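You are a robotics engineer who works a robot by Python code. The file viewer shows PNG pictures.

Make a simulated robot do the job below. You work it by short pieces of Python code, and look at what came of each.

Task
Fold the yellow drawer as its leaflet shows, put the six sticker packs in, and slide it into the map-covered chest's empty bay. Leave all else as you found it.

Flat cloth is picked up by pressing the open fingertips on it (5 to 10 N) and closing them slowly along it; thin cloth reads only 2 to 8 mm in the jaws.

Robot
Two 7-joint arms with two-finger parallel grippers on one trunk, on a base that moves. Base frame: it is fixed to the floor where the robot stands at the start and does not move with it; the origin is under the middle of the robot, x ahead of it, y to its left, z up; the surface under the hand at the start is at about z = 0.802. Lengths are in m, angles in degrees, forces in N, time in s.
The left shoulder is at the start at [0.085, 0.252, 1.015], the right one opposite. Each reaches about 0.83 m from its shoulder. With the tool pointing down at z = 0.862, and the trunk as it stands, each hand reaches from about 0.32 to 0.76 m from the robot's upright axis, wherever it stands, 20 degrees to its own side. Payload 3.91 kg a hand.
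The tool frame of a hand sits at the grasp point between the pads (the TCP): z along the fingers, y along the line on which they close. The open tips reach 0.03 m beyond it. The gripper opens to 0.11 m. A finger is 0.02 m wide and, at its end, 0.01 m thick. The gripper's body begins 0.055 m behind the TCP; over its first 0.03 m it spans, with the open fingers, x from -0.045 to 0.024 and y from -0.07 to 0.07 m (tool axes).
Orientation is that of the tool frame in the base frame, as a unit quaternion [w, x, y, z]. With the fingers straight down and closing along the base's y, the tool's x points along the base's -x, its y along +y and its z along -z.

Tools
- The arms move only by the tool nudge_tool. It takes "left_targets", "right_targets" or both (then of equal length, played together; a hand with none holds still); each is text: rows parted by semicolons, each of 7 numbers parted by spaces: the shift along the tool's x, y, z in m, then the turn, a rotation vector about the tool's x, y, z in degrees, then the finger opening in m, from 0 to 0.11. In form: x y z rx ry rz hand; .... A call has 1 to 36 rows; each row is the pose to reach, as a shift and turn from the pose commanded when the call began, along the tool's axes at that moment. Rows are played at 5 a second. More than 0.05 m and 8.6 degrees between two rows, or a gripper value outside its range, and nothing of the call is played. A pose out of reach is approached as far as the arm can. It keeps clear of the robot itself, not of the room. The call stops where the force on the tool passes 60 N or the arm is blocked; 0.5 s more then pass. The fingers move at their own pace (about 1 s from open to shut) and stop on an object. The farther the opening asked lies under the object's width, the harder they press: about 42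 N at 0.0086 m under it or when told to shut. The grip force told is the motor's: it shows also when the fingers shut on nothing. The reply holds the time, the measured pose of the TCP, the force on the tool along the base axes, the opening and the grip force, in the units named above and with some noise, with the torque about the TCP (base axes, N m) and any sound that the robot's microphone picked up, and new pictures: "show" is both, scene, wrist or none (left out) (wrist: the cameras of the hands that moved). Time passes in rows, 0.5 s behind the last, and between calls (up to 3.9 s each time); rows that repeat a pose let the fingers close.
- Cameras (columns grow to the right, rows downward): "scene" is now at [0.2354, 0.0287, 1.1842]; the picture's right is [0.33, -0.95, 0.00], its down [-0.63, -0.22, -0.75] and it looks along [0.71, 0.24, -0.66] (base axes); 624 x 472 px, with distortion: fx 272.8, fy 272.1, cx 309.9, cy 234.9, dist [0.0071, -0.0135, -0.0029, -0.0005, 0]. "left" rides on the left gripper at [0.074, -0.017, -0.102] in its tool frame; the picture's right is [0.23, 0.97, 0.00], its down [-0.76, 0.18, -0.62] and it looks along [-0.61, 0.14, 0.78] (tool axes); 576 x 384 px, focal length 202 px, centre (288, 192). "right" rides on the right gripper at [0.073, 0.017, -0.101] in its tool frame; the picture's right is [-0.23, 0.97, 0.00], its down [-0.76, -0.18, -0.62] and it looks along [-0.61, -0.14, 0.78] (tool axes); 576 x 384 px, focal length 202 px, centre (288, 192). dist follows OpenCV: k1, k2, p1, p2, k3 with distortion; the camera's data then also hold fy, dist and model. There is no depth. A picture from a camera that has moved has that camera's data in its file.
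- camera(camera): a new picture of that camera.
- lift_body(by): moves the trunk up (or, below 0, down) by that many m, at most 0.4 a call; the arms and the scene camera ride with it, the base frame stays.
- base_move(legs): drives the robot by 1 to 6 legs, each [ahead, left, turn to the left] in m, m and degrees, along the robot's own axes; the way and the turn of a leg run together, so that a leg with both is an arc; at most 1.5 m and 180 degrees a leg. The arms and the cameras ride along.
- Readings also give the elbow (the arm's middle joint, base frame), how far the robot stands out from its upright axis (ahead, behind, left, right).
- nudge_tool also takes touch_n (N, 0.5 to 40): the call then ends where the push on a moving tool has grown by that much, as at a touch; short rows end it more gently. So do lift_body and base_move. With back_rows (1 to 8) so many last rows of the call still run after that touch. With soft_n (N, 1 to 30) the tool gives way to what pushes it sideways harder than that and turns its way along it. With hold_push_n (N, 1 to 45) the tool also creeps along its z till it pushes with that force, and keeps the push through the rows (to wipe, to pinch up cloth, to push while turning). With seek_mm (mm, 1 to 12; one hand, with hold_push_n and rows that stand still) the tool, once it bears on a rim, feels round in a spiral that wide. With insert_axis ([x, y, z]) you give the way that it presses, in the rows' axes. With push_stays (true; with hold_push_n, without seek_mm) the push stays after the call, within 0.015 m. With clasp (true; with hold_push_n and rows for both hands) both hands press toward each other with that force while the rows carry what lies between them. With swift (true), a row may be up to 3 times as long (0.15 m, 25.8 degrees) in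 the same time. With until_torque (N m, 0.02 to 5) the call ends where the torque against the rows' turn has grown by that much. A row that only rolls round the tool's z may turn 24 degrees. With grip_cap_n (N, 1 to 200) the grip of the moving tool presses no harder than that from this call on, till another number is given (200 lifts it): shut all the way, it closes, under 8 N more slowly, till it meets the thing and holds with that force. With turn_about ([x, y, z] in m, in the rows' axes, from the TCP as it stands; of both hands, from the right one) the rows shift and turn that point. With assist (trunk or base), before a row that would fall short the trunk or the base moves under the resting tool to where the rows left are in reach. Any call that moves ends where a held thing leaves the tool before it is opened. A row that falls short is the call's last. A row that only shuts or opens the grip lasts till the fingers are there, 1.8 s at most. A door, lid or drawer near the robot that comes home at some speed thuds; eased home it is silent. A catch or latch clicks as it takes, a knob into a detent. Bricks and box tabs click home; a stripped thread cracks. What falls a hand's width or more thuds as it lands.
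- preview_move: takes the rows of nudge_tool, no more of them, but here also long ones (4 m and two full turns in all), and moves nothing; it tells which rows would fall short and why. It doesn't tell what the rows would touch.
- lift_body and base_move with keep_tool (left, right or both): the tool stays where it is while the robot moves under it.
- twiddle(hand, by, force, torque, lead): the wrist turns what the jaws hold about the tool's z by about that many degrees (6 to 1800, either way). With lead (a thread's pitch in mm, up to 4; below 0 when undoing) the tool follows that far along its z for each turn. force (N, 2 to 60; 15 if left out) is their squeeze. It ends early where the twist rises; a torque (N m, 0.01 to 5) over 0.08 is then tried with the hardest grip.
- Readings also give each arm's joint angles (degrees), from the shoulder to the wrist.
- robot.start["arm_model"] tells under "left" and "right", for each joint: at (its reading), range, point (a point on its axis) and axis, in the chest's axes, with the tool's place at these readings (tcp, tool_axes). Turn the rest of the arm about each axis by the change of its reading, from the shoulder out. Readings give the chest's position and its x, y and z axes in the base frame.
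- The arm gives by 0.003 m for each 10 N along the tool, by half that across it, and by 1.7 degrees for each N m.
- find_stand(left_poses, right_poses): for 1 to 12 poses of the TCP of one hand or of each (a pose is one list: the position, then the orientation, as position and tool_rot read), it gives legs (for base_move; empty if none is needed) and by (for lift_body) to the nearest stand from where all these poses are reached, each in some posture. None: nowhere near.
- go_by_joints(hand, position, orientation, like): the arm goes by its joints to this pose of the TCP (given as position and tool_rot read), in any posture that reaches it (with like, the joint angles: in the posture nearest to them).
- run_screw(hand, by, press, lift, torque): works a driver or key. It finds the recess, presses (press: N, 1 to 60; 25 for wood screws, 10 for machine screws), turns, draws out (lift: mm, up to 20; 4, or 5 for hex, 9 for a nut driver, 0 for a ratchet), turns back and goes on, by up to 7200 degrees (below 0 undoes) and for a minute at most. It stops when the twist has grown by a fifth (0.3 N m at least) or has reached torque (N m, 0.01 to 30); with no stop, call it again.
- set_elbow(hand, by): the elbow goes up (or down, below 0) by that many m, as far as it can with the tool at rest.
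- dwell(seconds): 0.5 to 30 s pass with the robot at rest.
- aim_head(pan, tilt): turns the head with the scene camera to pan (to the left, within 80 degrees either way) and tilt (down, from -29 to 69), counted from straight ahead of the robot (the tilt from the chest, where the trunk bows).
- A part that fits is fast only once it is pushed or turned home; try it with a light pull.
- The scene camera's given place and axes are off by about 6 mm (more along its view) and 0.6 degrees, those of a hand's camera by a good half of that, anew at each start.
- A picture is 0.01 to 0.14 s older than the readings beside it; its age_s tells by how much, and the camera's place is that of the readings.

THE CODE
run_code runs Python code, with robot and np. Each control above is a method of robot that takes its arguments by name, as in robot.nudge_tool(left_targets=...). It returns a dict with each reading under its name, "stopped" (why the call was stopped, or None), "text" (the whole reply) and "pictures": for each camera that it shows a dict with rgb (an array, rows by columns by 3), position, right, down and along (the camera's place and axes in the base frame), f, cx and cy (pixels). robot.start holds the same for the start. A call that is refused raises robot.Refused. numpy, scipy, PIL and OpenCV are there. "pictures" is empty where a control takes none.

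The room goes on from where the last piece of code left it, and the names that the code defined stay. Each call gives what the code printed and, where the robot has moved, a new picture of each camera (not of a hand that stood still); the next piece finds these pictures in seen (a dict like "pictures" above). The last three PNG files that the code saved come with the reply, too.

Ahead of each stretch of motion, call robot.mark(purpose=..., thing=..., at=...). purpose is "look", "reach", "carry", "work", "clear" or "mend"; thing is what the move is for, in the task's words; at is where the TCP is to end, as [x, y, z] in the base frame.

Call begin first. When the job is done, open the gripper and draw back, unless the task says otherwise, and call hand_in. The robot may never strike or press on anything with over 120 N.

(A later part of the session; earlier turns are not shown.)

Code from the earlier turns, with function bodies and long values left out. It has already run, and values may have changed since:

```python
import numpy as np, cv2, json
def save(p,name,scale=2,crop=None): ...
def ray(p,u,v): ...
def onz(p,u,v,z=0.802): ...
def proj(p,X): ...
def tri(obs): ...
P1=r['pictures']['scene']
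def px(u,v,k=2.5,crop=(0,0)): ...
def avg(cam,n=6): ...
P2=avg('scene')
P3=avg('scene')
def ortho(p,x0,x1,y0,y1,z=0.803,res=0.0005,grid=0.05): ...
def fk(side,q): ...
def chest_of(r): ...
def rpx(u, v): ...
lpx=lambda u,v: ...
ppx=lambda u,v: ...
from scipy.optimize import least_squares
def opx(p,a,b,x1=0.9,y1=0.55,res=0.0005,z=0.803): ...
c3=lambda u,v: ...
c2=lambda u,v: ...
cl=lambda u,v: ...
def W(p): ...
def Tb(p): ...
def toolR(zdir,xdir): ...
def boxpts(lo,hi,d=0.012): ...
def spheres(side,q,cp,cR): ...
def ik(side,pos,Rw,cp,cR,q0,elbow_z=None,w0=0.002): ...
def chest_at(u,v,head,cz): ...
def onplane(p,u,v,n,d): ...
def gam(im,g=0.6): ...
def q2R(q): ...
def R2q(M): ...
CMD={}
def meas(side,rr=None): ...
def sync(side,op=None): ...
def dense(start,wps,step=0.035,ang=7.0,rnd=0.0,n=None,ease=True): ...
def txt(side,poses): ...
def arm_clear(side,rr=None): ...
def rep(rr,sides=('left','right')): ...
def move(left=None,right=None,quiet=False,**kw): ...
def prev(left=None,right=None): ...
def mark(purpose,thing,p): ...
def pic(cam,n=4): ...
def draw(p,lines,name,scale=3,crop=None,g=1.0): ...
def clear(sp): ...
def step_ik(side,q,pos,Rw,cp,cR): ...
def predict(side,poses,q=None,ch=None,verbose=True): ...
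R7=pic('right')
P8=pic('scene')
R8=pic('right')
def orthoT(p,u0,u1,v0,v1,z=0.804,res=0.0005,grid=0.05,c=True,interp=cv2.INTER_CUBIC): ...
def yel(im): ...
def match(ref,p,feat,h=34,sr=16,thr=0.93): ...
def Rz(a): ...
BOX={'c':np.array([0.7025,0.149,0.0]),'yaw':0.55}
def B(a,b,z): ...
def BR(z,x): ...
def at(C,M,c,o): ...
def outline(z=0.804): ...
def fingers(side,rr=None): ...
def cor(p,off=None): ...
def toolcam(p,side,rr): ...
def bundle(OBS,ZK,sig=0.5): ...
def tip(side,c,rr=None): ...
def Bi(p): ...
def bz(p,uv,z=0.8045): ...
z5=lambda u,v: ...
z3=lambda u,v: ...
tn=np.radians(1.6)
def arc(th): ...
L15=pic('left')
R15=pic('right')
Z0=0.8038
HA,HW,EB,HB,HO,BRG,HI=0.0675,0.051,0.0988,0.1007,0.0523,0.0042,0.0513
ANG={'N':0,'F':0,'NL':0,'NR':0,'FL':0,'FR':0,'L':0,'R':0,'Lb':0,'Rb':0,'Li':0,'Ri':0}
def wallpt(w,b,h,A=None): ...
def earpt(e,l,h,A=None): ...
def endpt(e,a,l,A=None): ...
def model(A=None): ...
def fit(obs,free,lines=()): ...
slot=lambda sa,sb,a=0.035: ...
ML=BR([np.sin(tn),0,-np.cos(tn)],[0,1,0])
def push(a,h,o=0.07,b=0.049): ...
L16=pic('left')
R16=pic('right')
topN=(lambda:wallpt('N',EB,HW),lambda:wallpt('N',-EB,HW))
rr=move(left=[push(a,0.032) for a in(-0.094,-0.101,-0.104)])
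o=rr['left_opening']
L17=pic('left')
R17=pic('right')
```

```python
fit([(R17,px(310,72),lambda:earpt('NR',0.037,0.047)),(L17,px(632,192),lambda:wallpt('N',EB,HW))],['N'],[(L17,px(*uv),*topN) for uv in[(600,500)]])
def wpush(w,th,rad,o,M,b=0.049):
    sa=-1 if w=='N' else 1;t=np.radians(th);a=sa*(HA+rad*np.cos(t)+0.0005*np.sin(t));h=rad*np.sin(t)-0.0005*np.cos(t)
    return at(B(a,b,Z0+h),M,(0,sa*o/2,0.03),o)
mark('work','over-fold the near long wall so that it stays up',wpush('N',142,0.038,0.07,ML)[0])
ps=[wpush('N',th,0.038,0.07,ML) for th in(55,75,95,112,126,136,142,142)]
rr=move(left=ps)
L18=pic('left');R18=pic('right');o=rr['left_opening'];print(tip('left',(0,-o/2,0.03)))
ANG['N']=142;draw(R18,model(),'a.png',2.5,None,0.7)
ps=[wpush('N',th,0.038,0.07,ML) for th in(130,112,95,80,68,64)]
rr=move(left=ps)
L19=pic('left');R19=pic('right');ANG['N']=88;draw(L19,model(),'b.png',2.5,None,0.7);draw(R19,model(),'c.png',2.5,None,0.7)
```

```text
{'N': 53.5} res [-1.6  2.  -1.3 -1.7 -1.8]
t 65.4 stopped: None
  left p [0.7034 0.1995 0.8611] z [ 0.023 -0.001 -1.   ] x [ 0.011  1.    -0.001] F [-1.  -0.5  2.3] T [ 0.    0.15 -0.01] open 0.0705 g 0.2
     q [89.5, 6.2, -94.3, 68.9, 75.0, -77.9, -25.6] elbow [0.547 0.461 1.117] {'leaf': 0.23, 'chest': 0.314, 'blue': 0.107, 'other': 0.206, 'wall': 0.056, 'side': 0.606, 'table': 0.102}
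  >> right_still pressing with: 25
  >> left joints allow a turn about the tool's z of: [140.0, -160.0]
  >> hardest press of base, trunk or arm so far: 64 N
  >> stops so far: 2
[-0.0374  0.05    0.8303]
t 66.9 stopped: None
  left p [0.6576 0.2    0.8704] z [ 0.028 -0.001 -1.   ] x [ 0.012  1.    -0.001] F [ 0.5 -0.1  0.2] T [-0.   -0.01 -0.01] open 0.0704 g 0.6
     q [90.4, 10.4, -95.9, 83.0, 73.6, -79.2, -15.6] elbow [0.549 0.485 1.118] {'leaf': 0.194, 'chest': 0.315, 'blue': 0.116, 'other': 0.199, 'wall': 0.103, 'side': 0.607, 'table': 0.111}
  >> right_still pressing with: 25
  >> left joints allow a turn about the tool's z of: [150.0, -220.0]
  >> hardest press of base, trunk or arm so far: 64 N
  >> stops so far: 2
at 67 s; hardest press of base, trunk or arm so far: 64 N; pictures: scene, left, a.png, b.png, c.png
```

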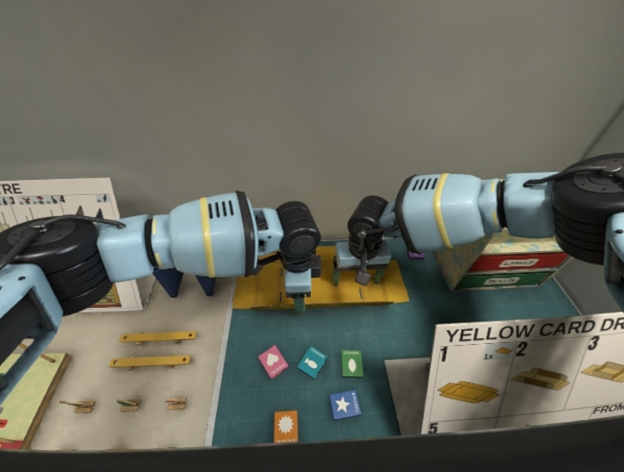

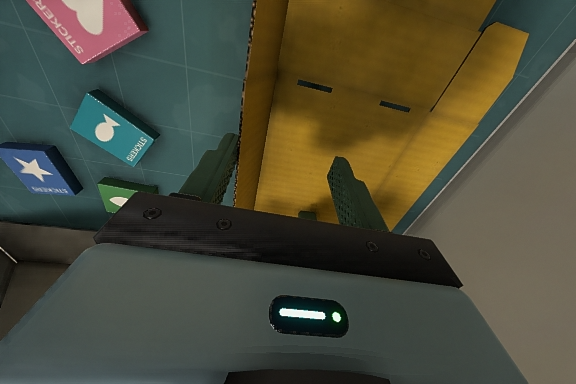

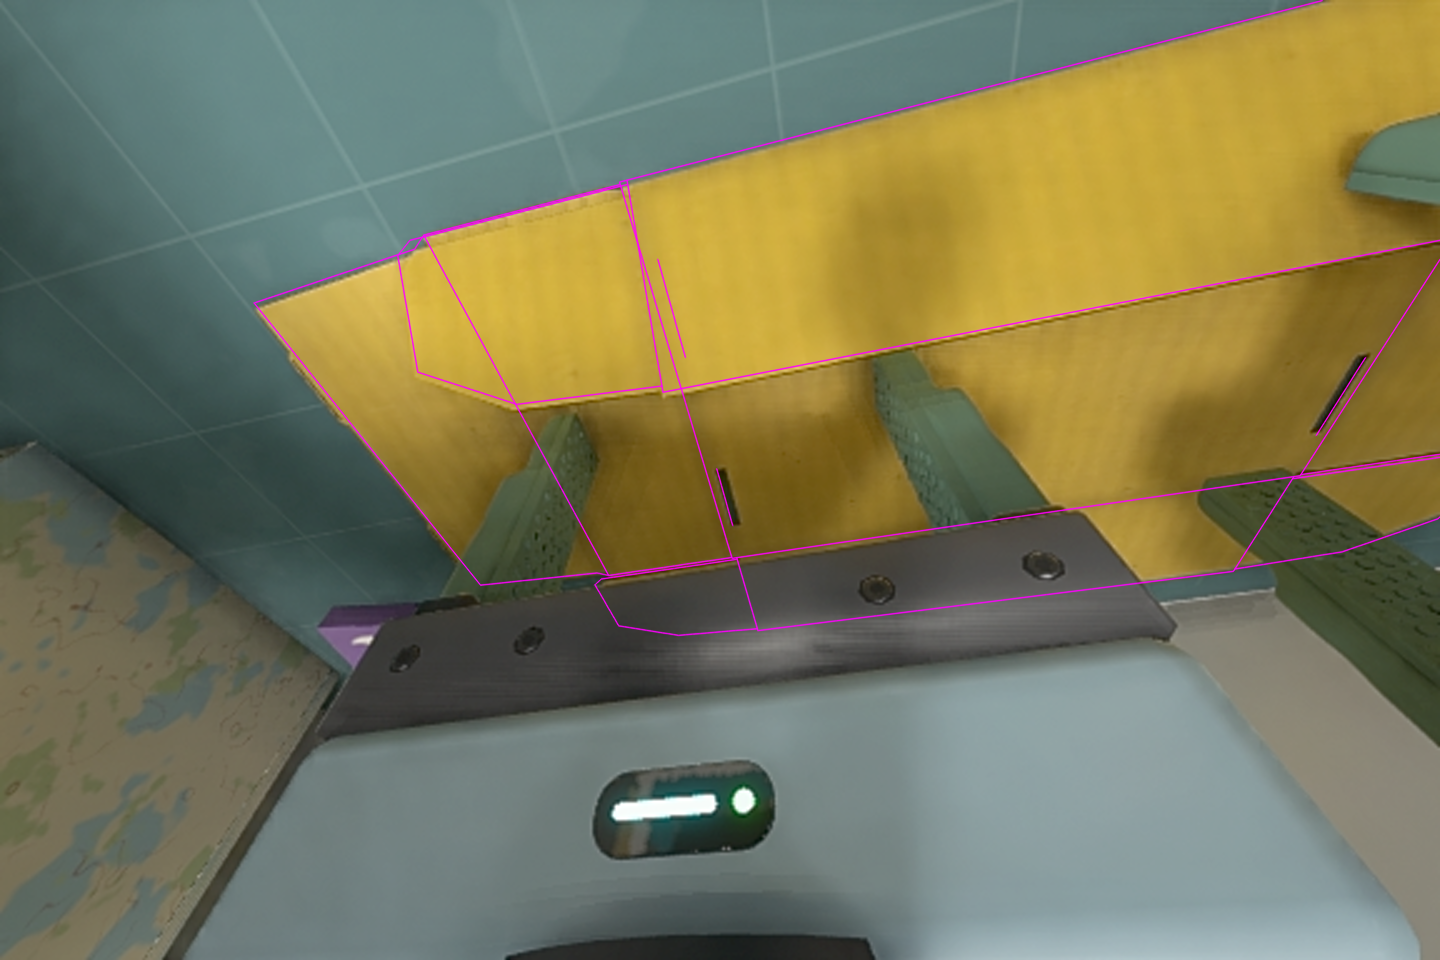

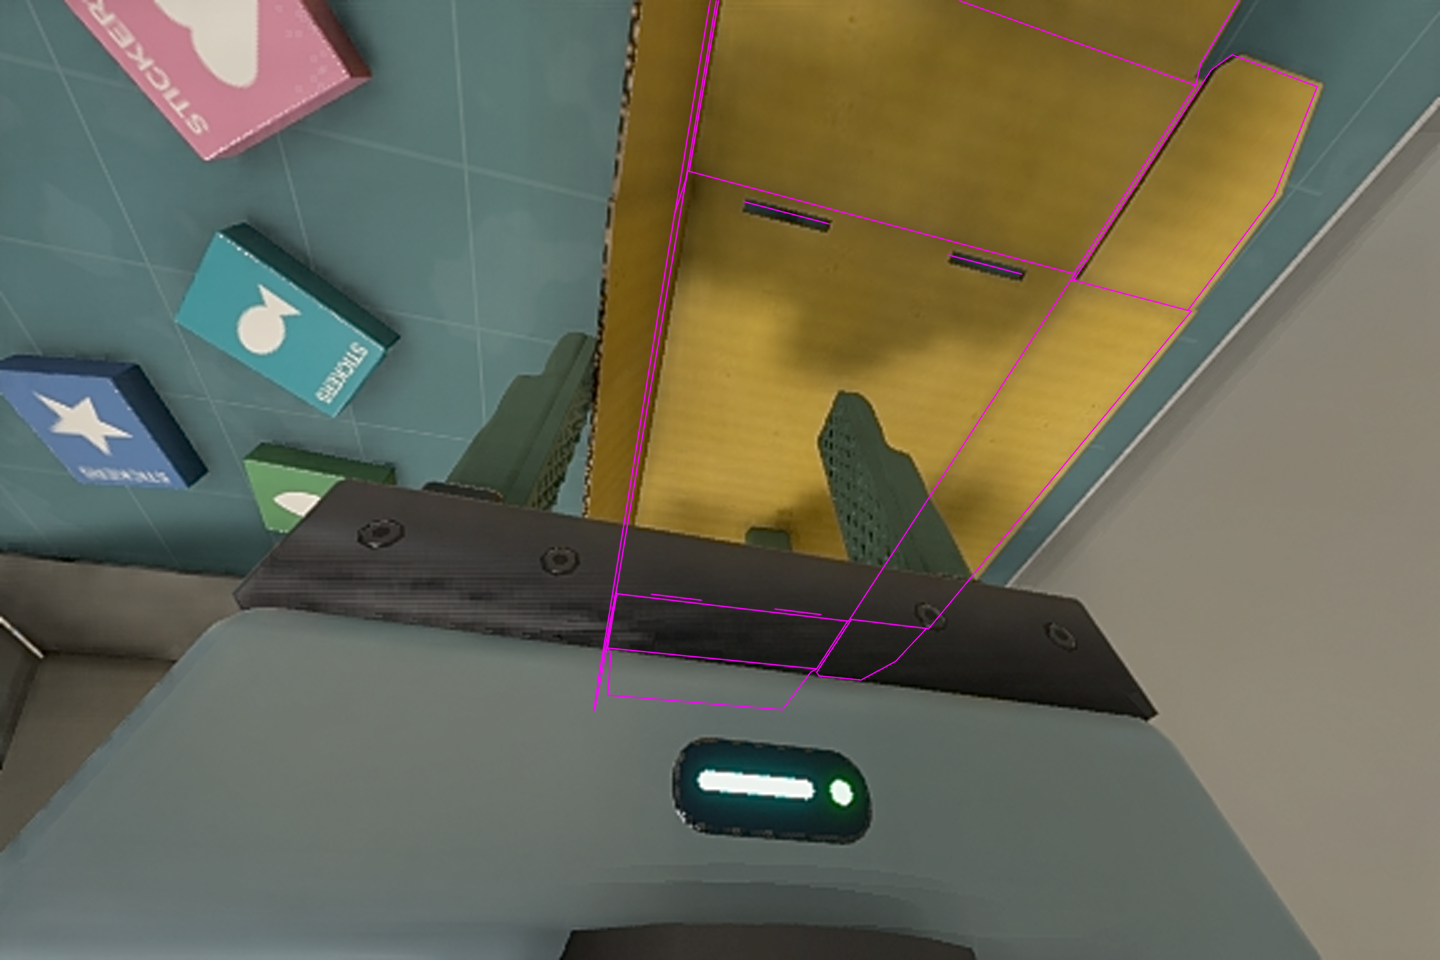

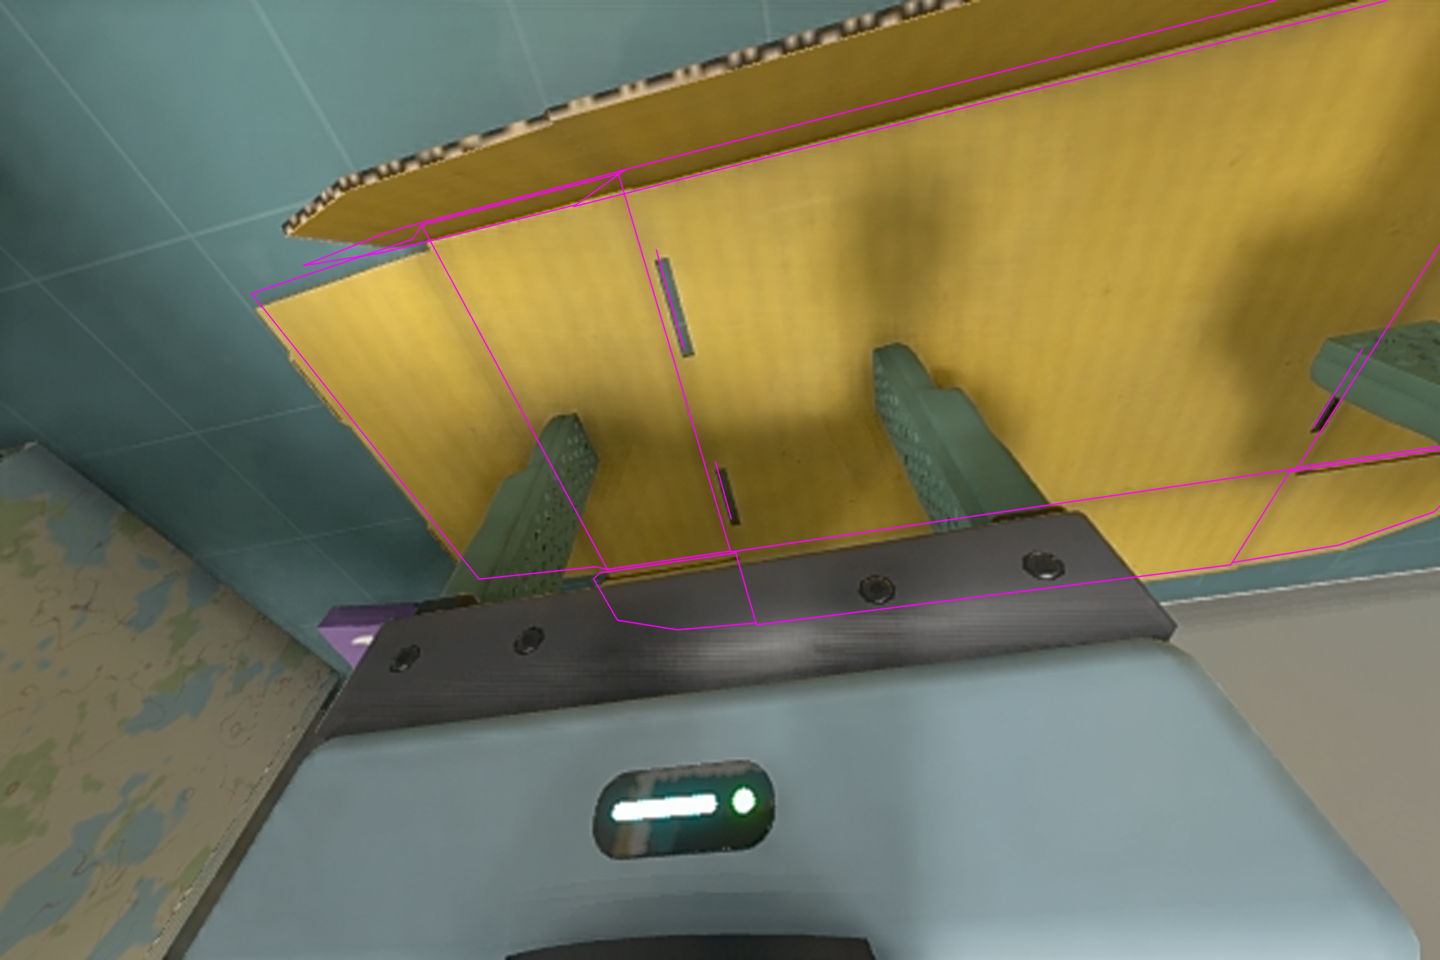

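```python
fit([(R19,px(548,113),lambda:wallpt('N',-EB,HW))],['N'],[(L19,px(*uv),*topN) for uv in[(609,230),(587,500)]])
pf=wpush('N',176,0.036,0.07,ML);pf=(pf[0]+[0,0,0.0002],pf[1],pf[2]);print(Bi(pf[0]+ML@np.array([0,-0.035,0.03])))
mark('work','over-fold the near long wall so that it stays up',pf[0])
ps=[wpush('N',th,0.037,0.07,ML) for th in(85,110,132,150,163,171)]+[pf]*5
rr=move(left=ps)
R20=pic('right');o=rr['left_opening'];print(tip('left',(0,-o/2,0.03)))
ANG['N']=176;draw(R20,model(),'a.png',2.5,None,0.7)
ps=[wpush('N',th,0.038,0.07,ML) for th in(165,145,122,100,82,68,60)]
rr=move(left=ps)
L21=pic('left');R21=pic('right');ANG['N']=88;draw(L21,model(),'b.png',2.5,None,0.7);draw(R21,model(),'c.png',2.5,None,0.7)
```

```text
{'N': 74.1} res [-1.8 -0.8  2.4  0.7]
[-0.0316  0.049   0.807 ]
t 69.4 stopped: None
  left p [0.7098 0.1984 0.8441] z [ 0.006  0.003 -1.   ] x [0.019 1.    0.003] F [-1.7  3.5 14.8] T [ 0.13  0.54 -0.14] open 0.0706 g 0.7
     q [88.1, 4.4, -94.4, 63.9, 75.2, -76.9, -28.9] elbow [0.547 0.446 1.11 ] {'leaf': 0.235, 'chest': 0.313, 'blue': 0.103, 'other': 0.209, 'wall': 0.051, 'side': 0.605, 'table': 0.086}
  >> left_mean force: [-4.1, 4.69, 18.91]
  >> right_mean force: [-0.86, -3.69, 26.61]
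  >> right_still pressing with: 25
  >> left joints allow a turn about the tool's z of: [140.0, -230.0]
  >> hardest press of base, trunk or arm so far: 64 N
  >> stops so far: 2
[-0.0315  0.0493  0.8139]
t 71.4 stopped: None
  left p [0.6542 0.1997 0.8684] z [ 0.027  0.    -1.   ] x [0.014 1.    0.001] F [-0.5  0.1  0.1] T [-0.   -0.02  0.  ] open 0.0704 g 0.1
     q [90.0, 10.4, -95.8, 83.3, 73.2, -79.3, -15.3] elbow [0.548 0.484 1.125] {'leaf': 0.19, 'chest': 0.314, 'blue': 0.118, 'other': 0.202, 'wall': 0.109, 'side': 0.606, 'table': 0.11}
  >> right_still pressing with: 25
  >> left joints allow a turn about the tool's z of: [160.0, -220.0]
  >> hardest press of base, trunk or arm so far: 64 N
  >> stops so far: 2
at 71 s; hardest press of base, trunk or arm so far: 64 N; pictures: scene, a.png, b.png, c.png
```

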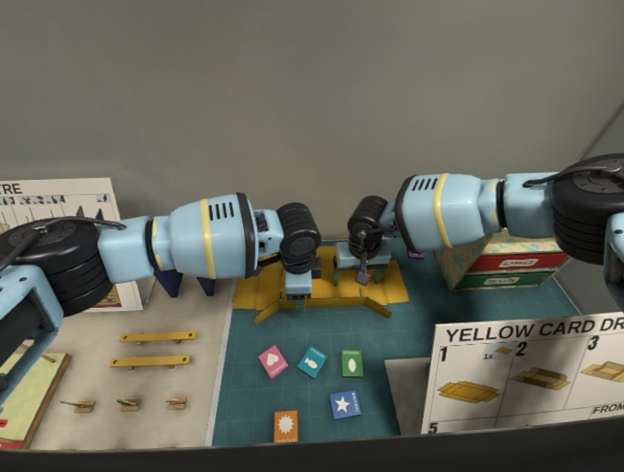

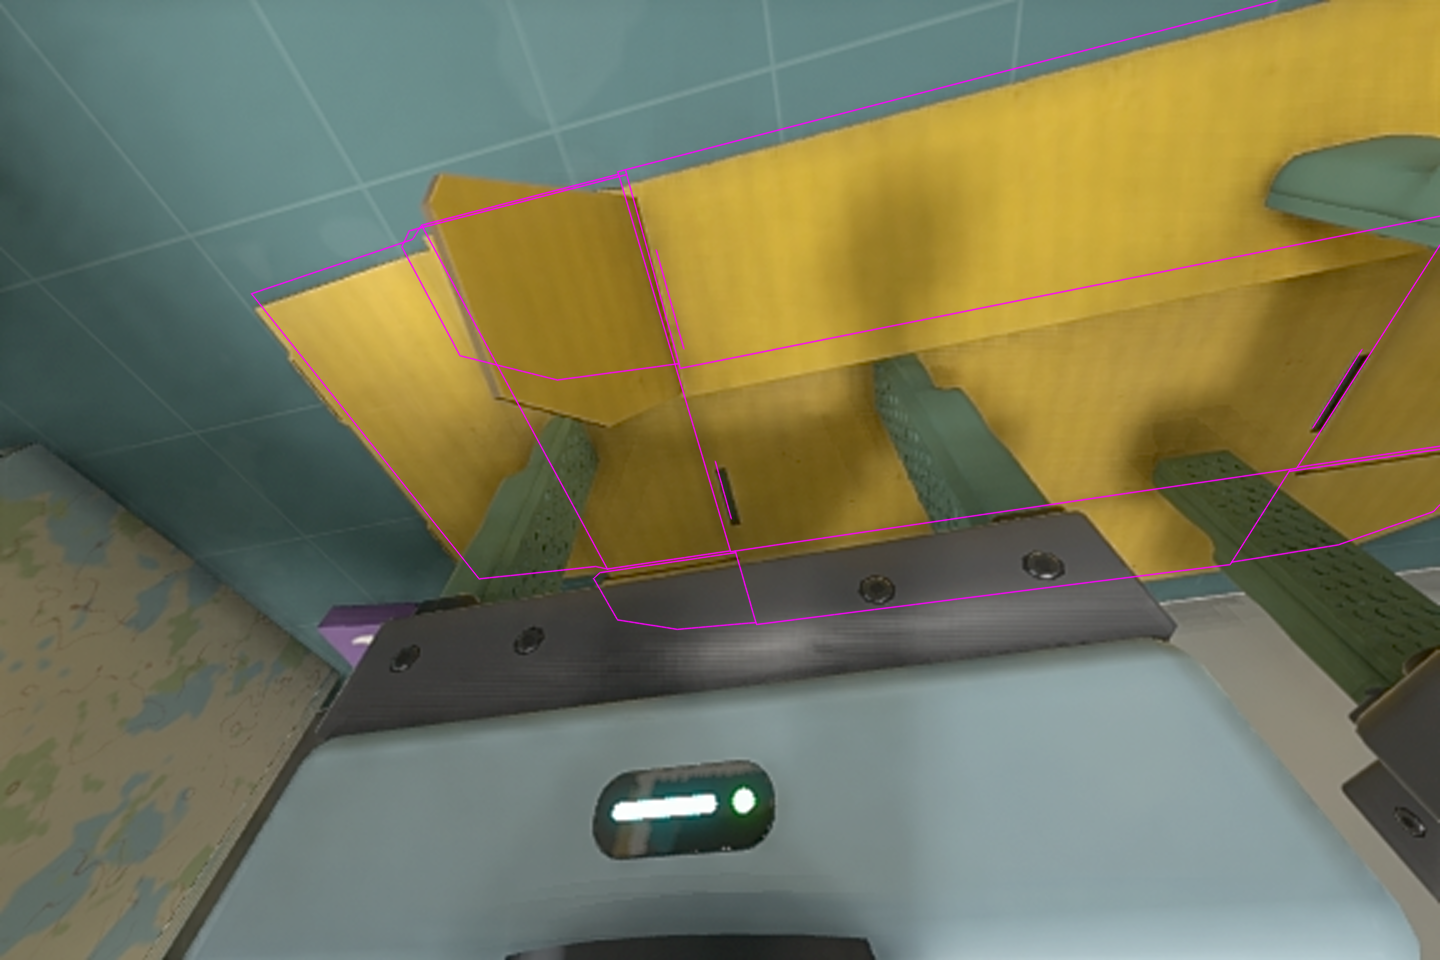

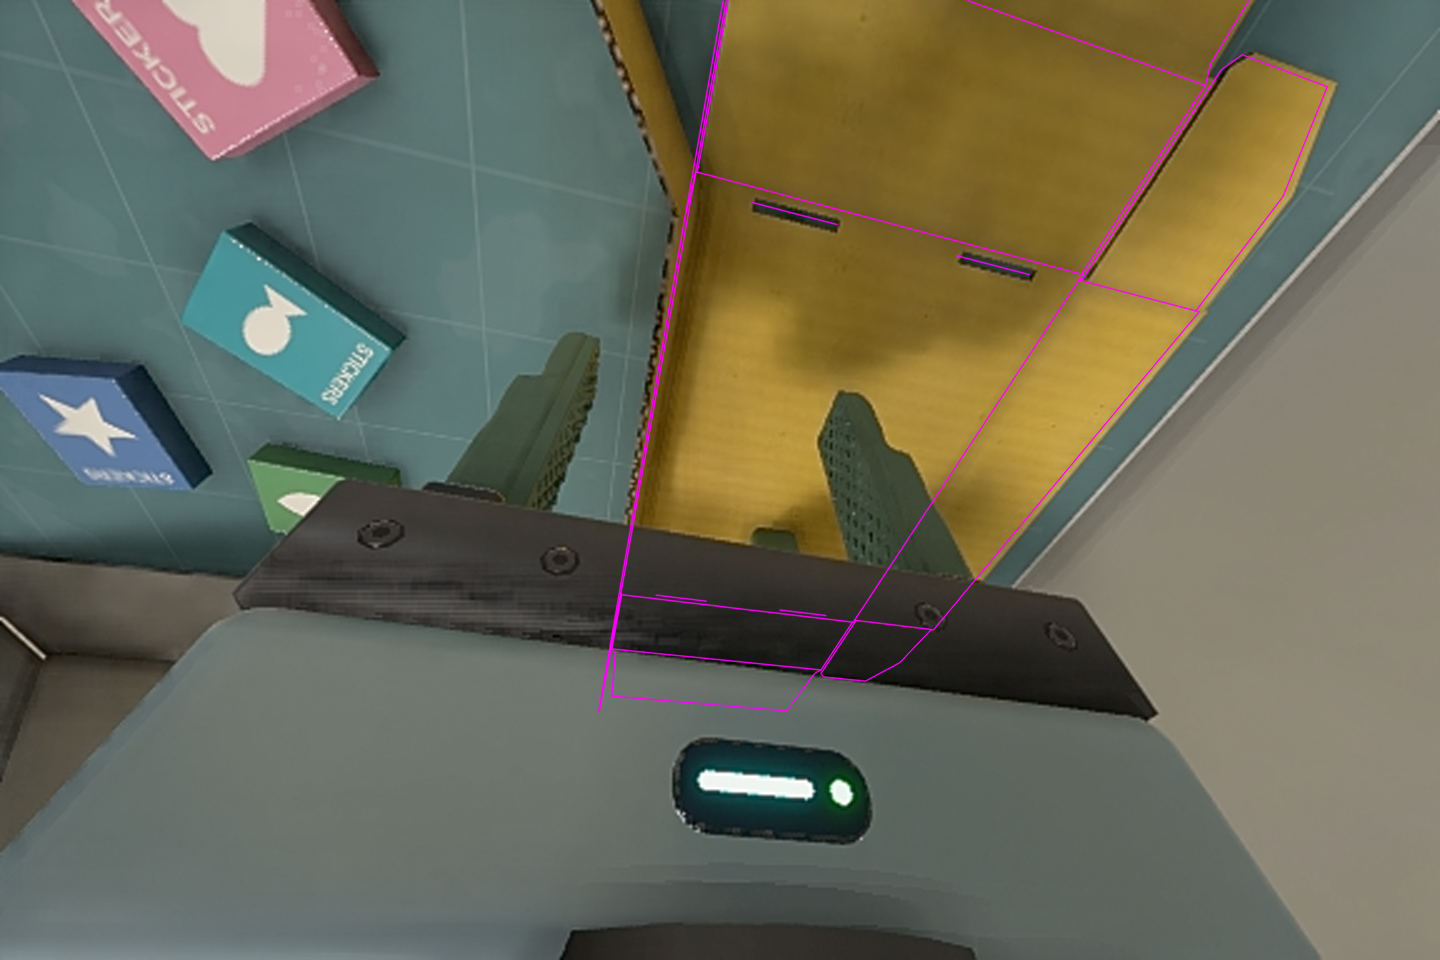

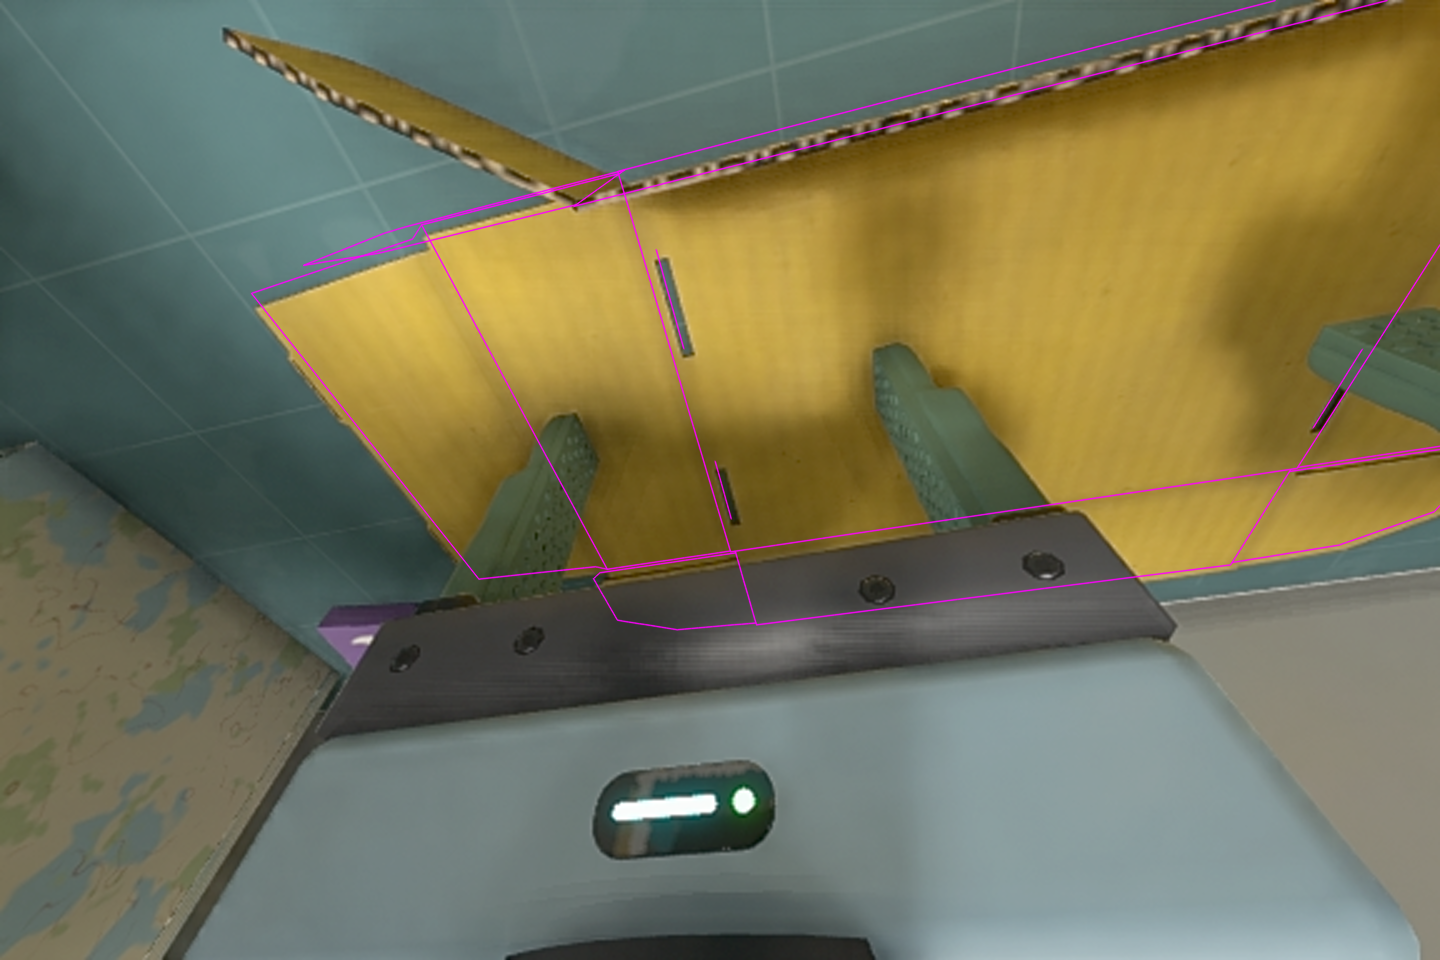

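```python
ANG['NL']=ANG['NR']=-35
fit([(L21,px(676,214),lambda:wallpt('N',EB,HW)),(R21,px(578,205),lambda:wallpt('N',-EB,HW)),(R21,px(226,35),lambda:earpt('NR',0.062,0.034))],['N','NR','NL'],[(L21,px(632,500),*topN),(L21,px(600,3),lambda:earpt('NL',0,0.0495),lambda:earpt('NL',0.037,0.047))])
# room corner: a vertical line seen from several places
A_=[];b_=[]
for p,uv in[(P8,px(1425,441)),(P8,px(1545,320)),(P2,px(940,200)),(P1,px(992,100)),(P3,px(1400,68))]:
    o,d=ray(cor(p),*uv);o,d=Tb(o),Tb(d);n_=np.array([-d[1],d[0]])/np.hypot(d[0],d[1]);A_.append(n_);b_.append(n_@o[:2])
x=np.linalg.lstsq(np.array(A_),np.array(b_),rcond=None)[0];print('room corner',x,np.array(A_)@x-b_)
print('table far edge',Tb(onz(cor(L21),*px(1440,108),0.802)),Tb(onz(cor(L21),*px(1020,575),0.802)))
oL=0.108;cF=(0,oL/2,0.03);MF=BR([-np.sin(tn),0,-np.cos(tn)],[0,1,0])
pl=dense(CMD['left'],[at(B(-0.07,0.049,0.868),ML,(0,-0.035,0.03),0.07),at(B(0.115,0.049,0.868),MF,(0,0.045,0.03),0.09),at(B(0.1225,0.049,0.815),MF,cF,oL)],rnd=0.008)
predict('left',pl);prev(left=pl);print(pl[-1][0])
```

```text
{'N': 87.2, 'NR': -31.8, 'NL': -35.3} res [ 2.4 -0.2 -2.5 -1.5 -6.2  1.2  0.3  0. ]
room corner [ 0.8408 -0.4539] [-0.0061  0.0063  0.0053 -0.0019 -0.0035]
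table far edge [0.8486 0.3135 0.802 ] [0.8488 0.1026 0.802 ]
pred left [ 89. -11. -92.  27.  81. -76. -52.] elbow [0.532 0.361 1.12 ] err 0.0001 {'leaf': 0.194, 'chest': 0.314, 'blue': 0.104, 'other': 0.203, 'wall': -0.019, 'side': 0.606, 'table': 0.088}
every row is in reach
[0.7755 0.1981 0.8465]
at 71 s; hardest press of base, trunk or arm so far: 64 N; pictures: scene
```

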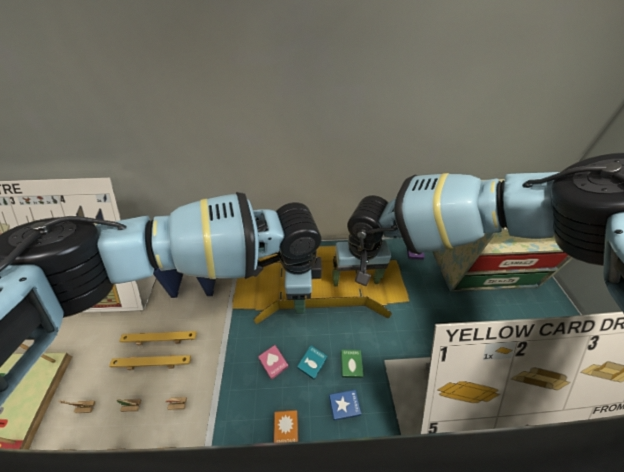

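```python
mark('reach','far long wall of the yellow drawer',at(B(0.0975,0.049,0.82),MF,cF,oL)[0])
pl=dense(CMD['left'],[at(B(-0.083,0.049,0.872),ML,(0,-0.035,0.03),0.07),at(B(0.080,0.049,0.872),MF,(0,0.045,0.03),0.09),at(B(0.0975,0.049,0.822),MF,cF,oL)],rnd=0.006)
print([Bi(p+M@np.array([0,-o/2-0.01,0.03])).round(3)[[0,2]].tolist() for p,M,o in pl])
rr=move(left=pl)
p,M,o=CMD['right']
mark('carry','yellow drawer blank, away from the back wall',p+[-0.026,0,0])
rr=move(right=[(p+[d,0,0],M,0.09) for d in(0,0,-0.003,-0.009,-0.016,-0.023,-0.027,-0.028,-0.026)],hold_push_n=10,push_stays=True)
L22=pic('left');R22=pic('right');BOX['c'][0]-=0.025;draw(L22,model(),'b.png',2.5,None,0.7);draw(R22,model(),'c.png',2.5,None,0.7)
```

```text
[[-0.095, 0.852], [-0.084, 0.872], [-0.057, 0.873], [-0.03, 0.874], [-0.02, 0.856], [-0.02, 0.834], [-0.02, 0.825]]
t 73.2 stopped: None
  left p [0.7513 0.1974 0.8569] z [-0.031 -0.001 -1.   ] x [ 0.014  1.    -0.002] F [0.3 0.9 0.5] T [-0.02  0.03 -0.02] open 0.1085 g 0.0
     q [89.4, -2.4, -92.0, 45.9, 79.8, -78.5, -41.1] elbow [0.546 0.406 1.119] {'leaf': 0.248, 'chest': 0.313, 'blue': 0.107, 'other': 0.23, 'wall': 0.007, 'side': 0.605, 'table': 0.098}
  >> right_still pressing with: 25
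  >> left joints allow a turn about the tool's z of: [130.0, -210.0]
  >> hardest press of base, trunk or arm so far: 64 N
  >> stops so far: 2
t 75.3 stopped: None
  right p [0.6795 0.0603 0.8338] z [ 0.006 -0.    -1.   ] x [-1.    -0.014 -0.006] F [ 3.4  0.3 11.2] T [-0.07 -0.06  0.03] open 0.0903 g 0.1
     q [104.7, 23.4, -122.1, 87.8, -91.2, 56.8, -115.5] elbow [ 0.544 -0.162  1.19 ] {'leaf': 0.073, 'chest': 0.093, 'blue': 0.261, 'other': 0.415, 'wall': 0.11, 'side': 0.238, 'table': 0.079}
  >> right_still pressing with: 10
  >> right joints allow a turn about the tool's z of: [290.0, -50.0]
  >> hardest press of base, trunk or arm so far: 64 N
  >> stops so far: 2
at 75 s; hardest press of base, trunk or arm so far: 64 N; pictures: scene, right, left, b.png, c.png
```

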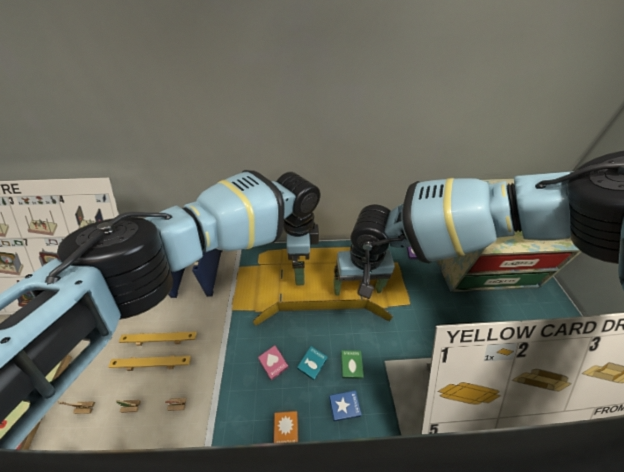

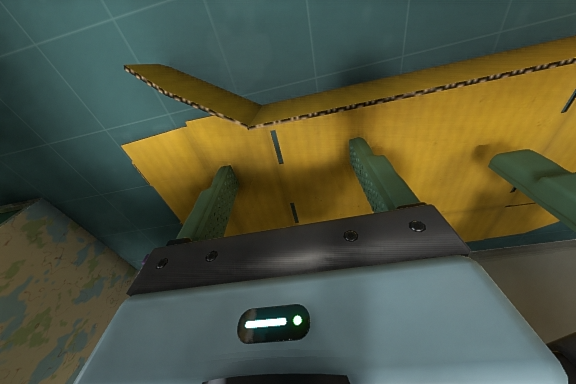

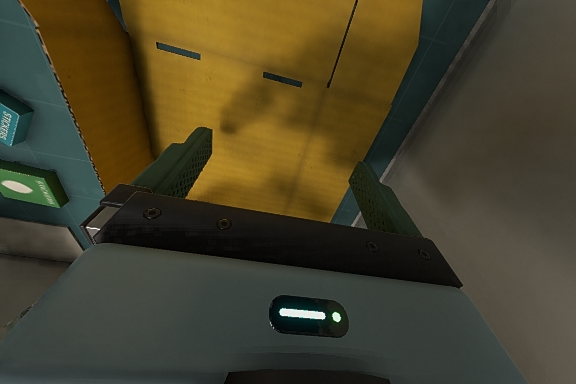

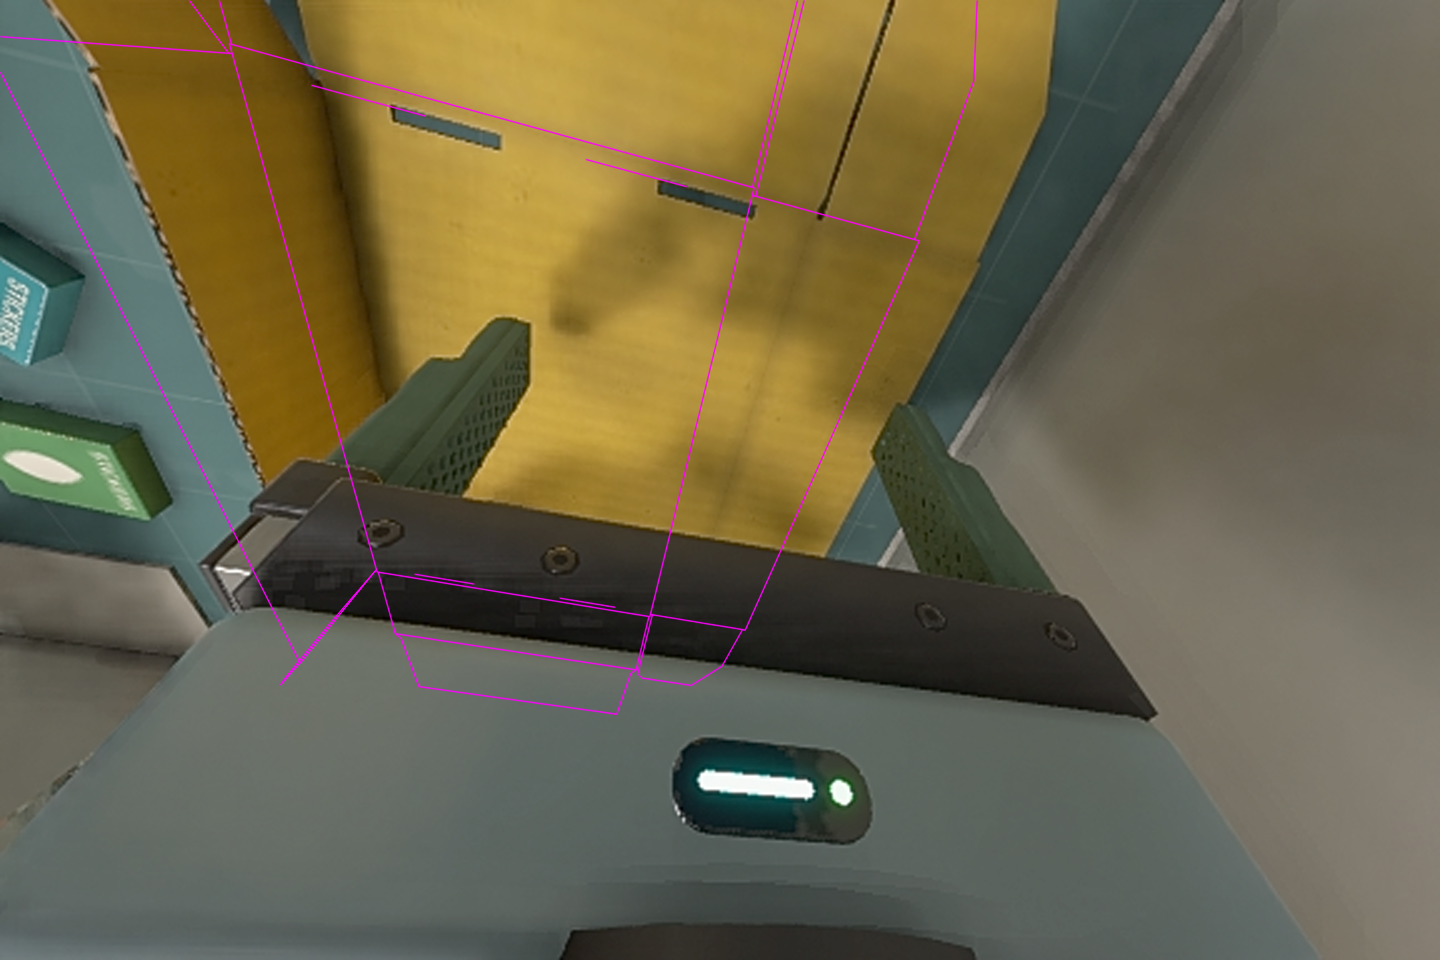

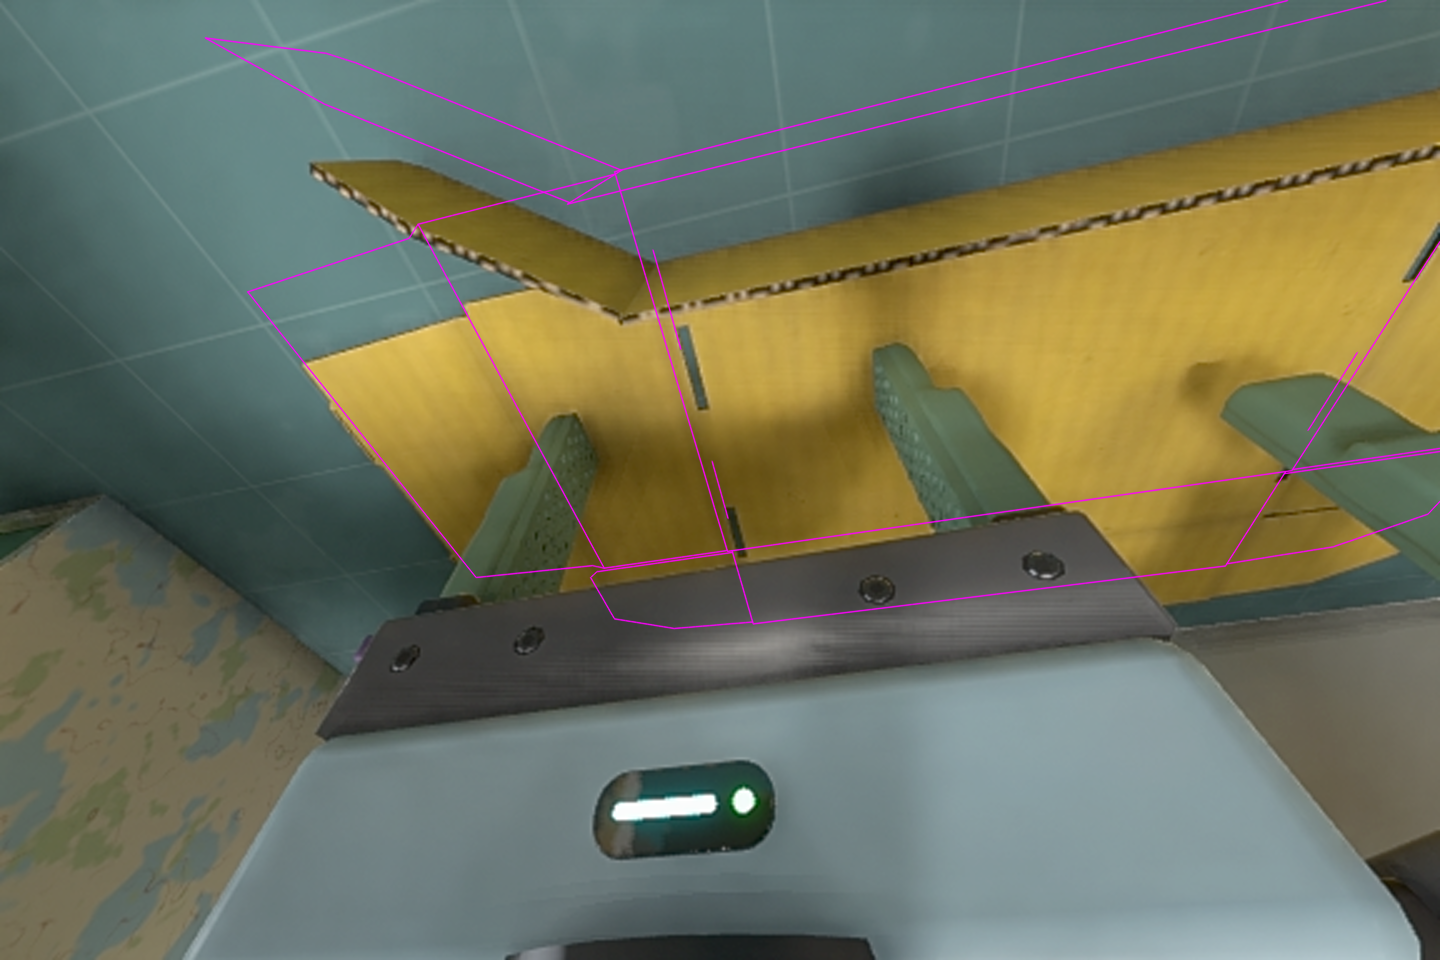

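```python
BOX['c'][0]+=0.025
def stretch(im,lo=2,hi=98):
    g=im.astype(float).mean(2);a,b=np.percentile(g,[lo,hi]);g=np.clip((g-a)/(b-a),0,1)*255;return np.repeat(g[...,None],3,2).astype(np.uint8)
def wallcheck(p,crop,name,scale):
    q=dict(p);im=p['rgb'].copy();x0,y0,x1,y1=crop;im[y0:y1,x0:x1]=stretch(im[y0:y1,x0:x1],3,80);q['rgb']=im
    draw(q,[[[u,-0.458,z]] for u in(0.85,0.87,0.89) for z in np.arange(0.8,1.5,0.05)],name,scale,crop)
wallcheck(R8,(0,190,110,300),'a.png',8)
wallcheck(R7,(0,150,220,384),'b.png',4)
wallcheck(P8,(540,90,624,200),'c.png',8)
```

```text
at 75 s; hardest press of base, trunk or arm so far: 64 N; pictures: a.png, b.png, c.png
```

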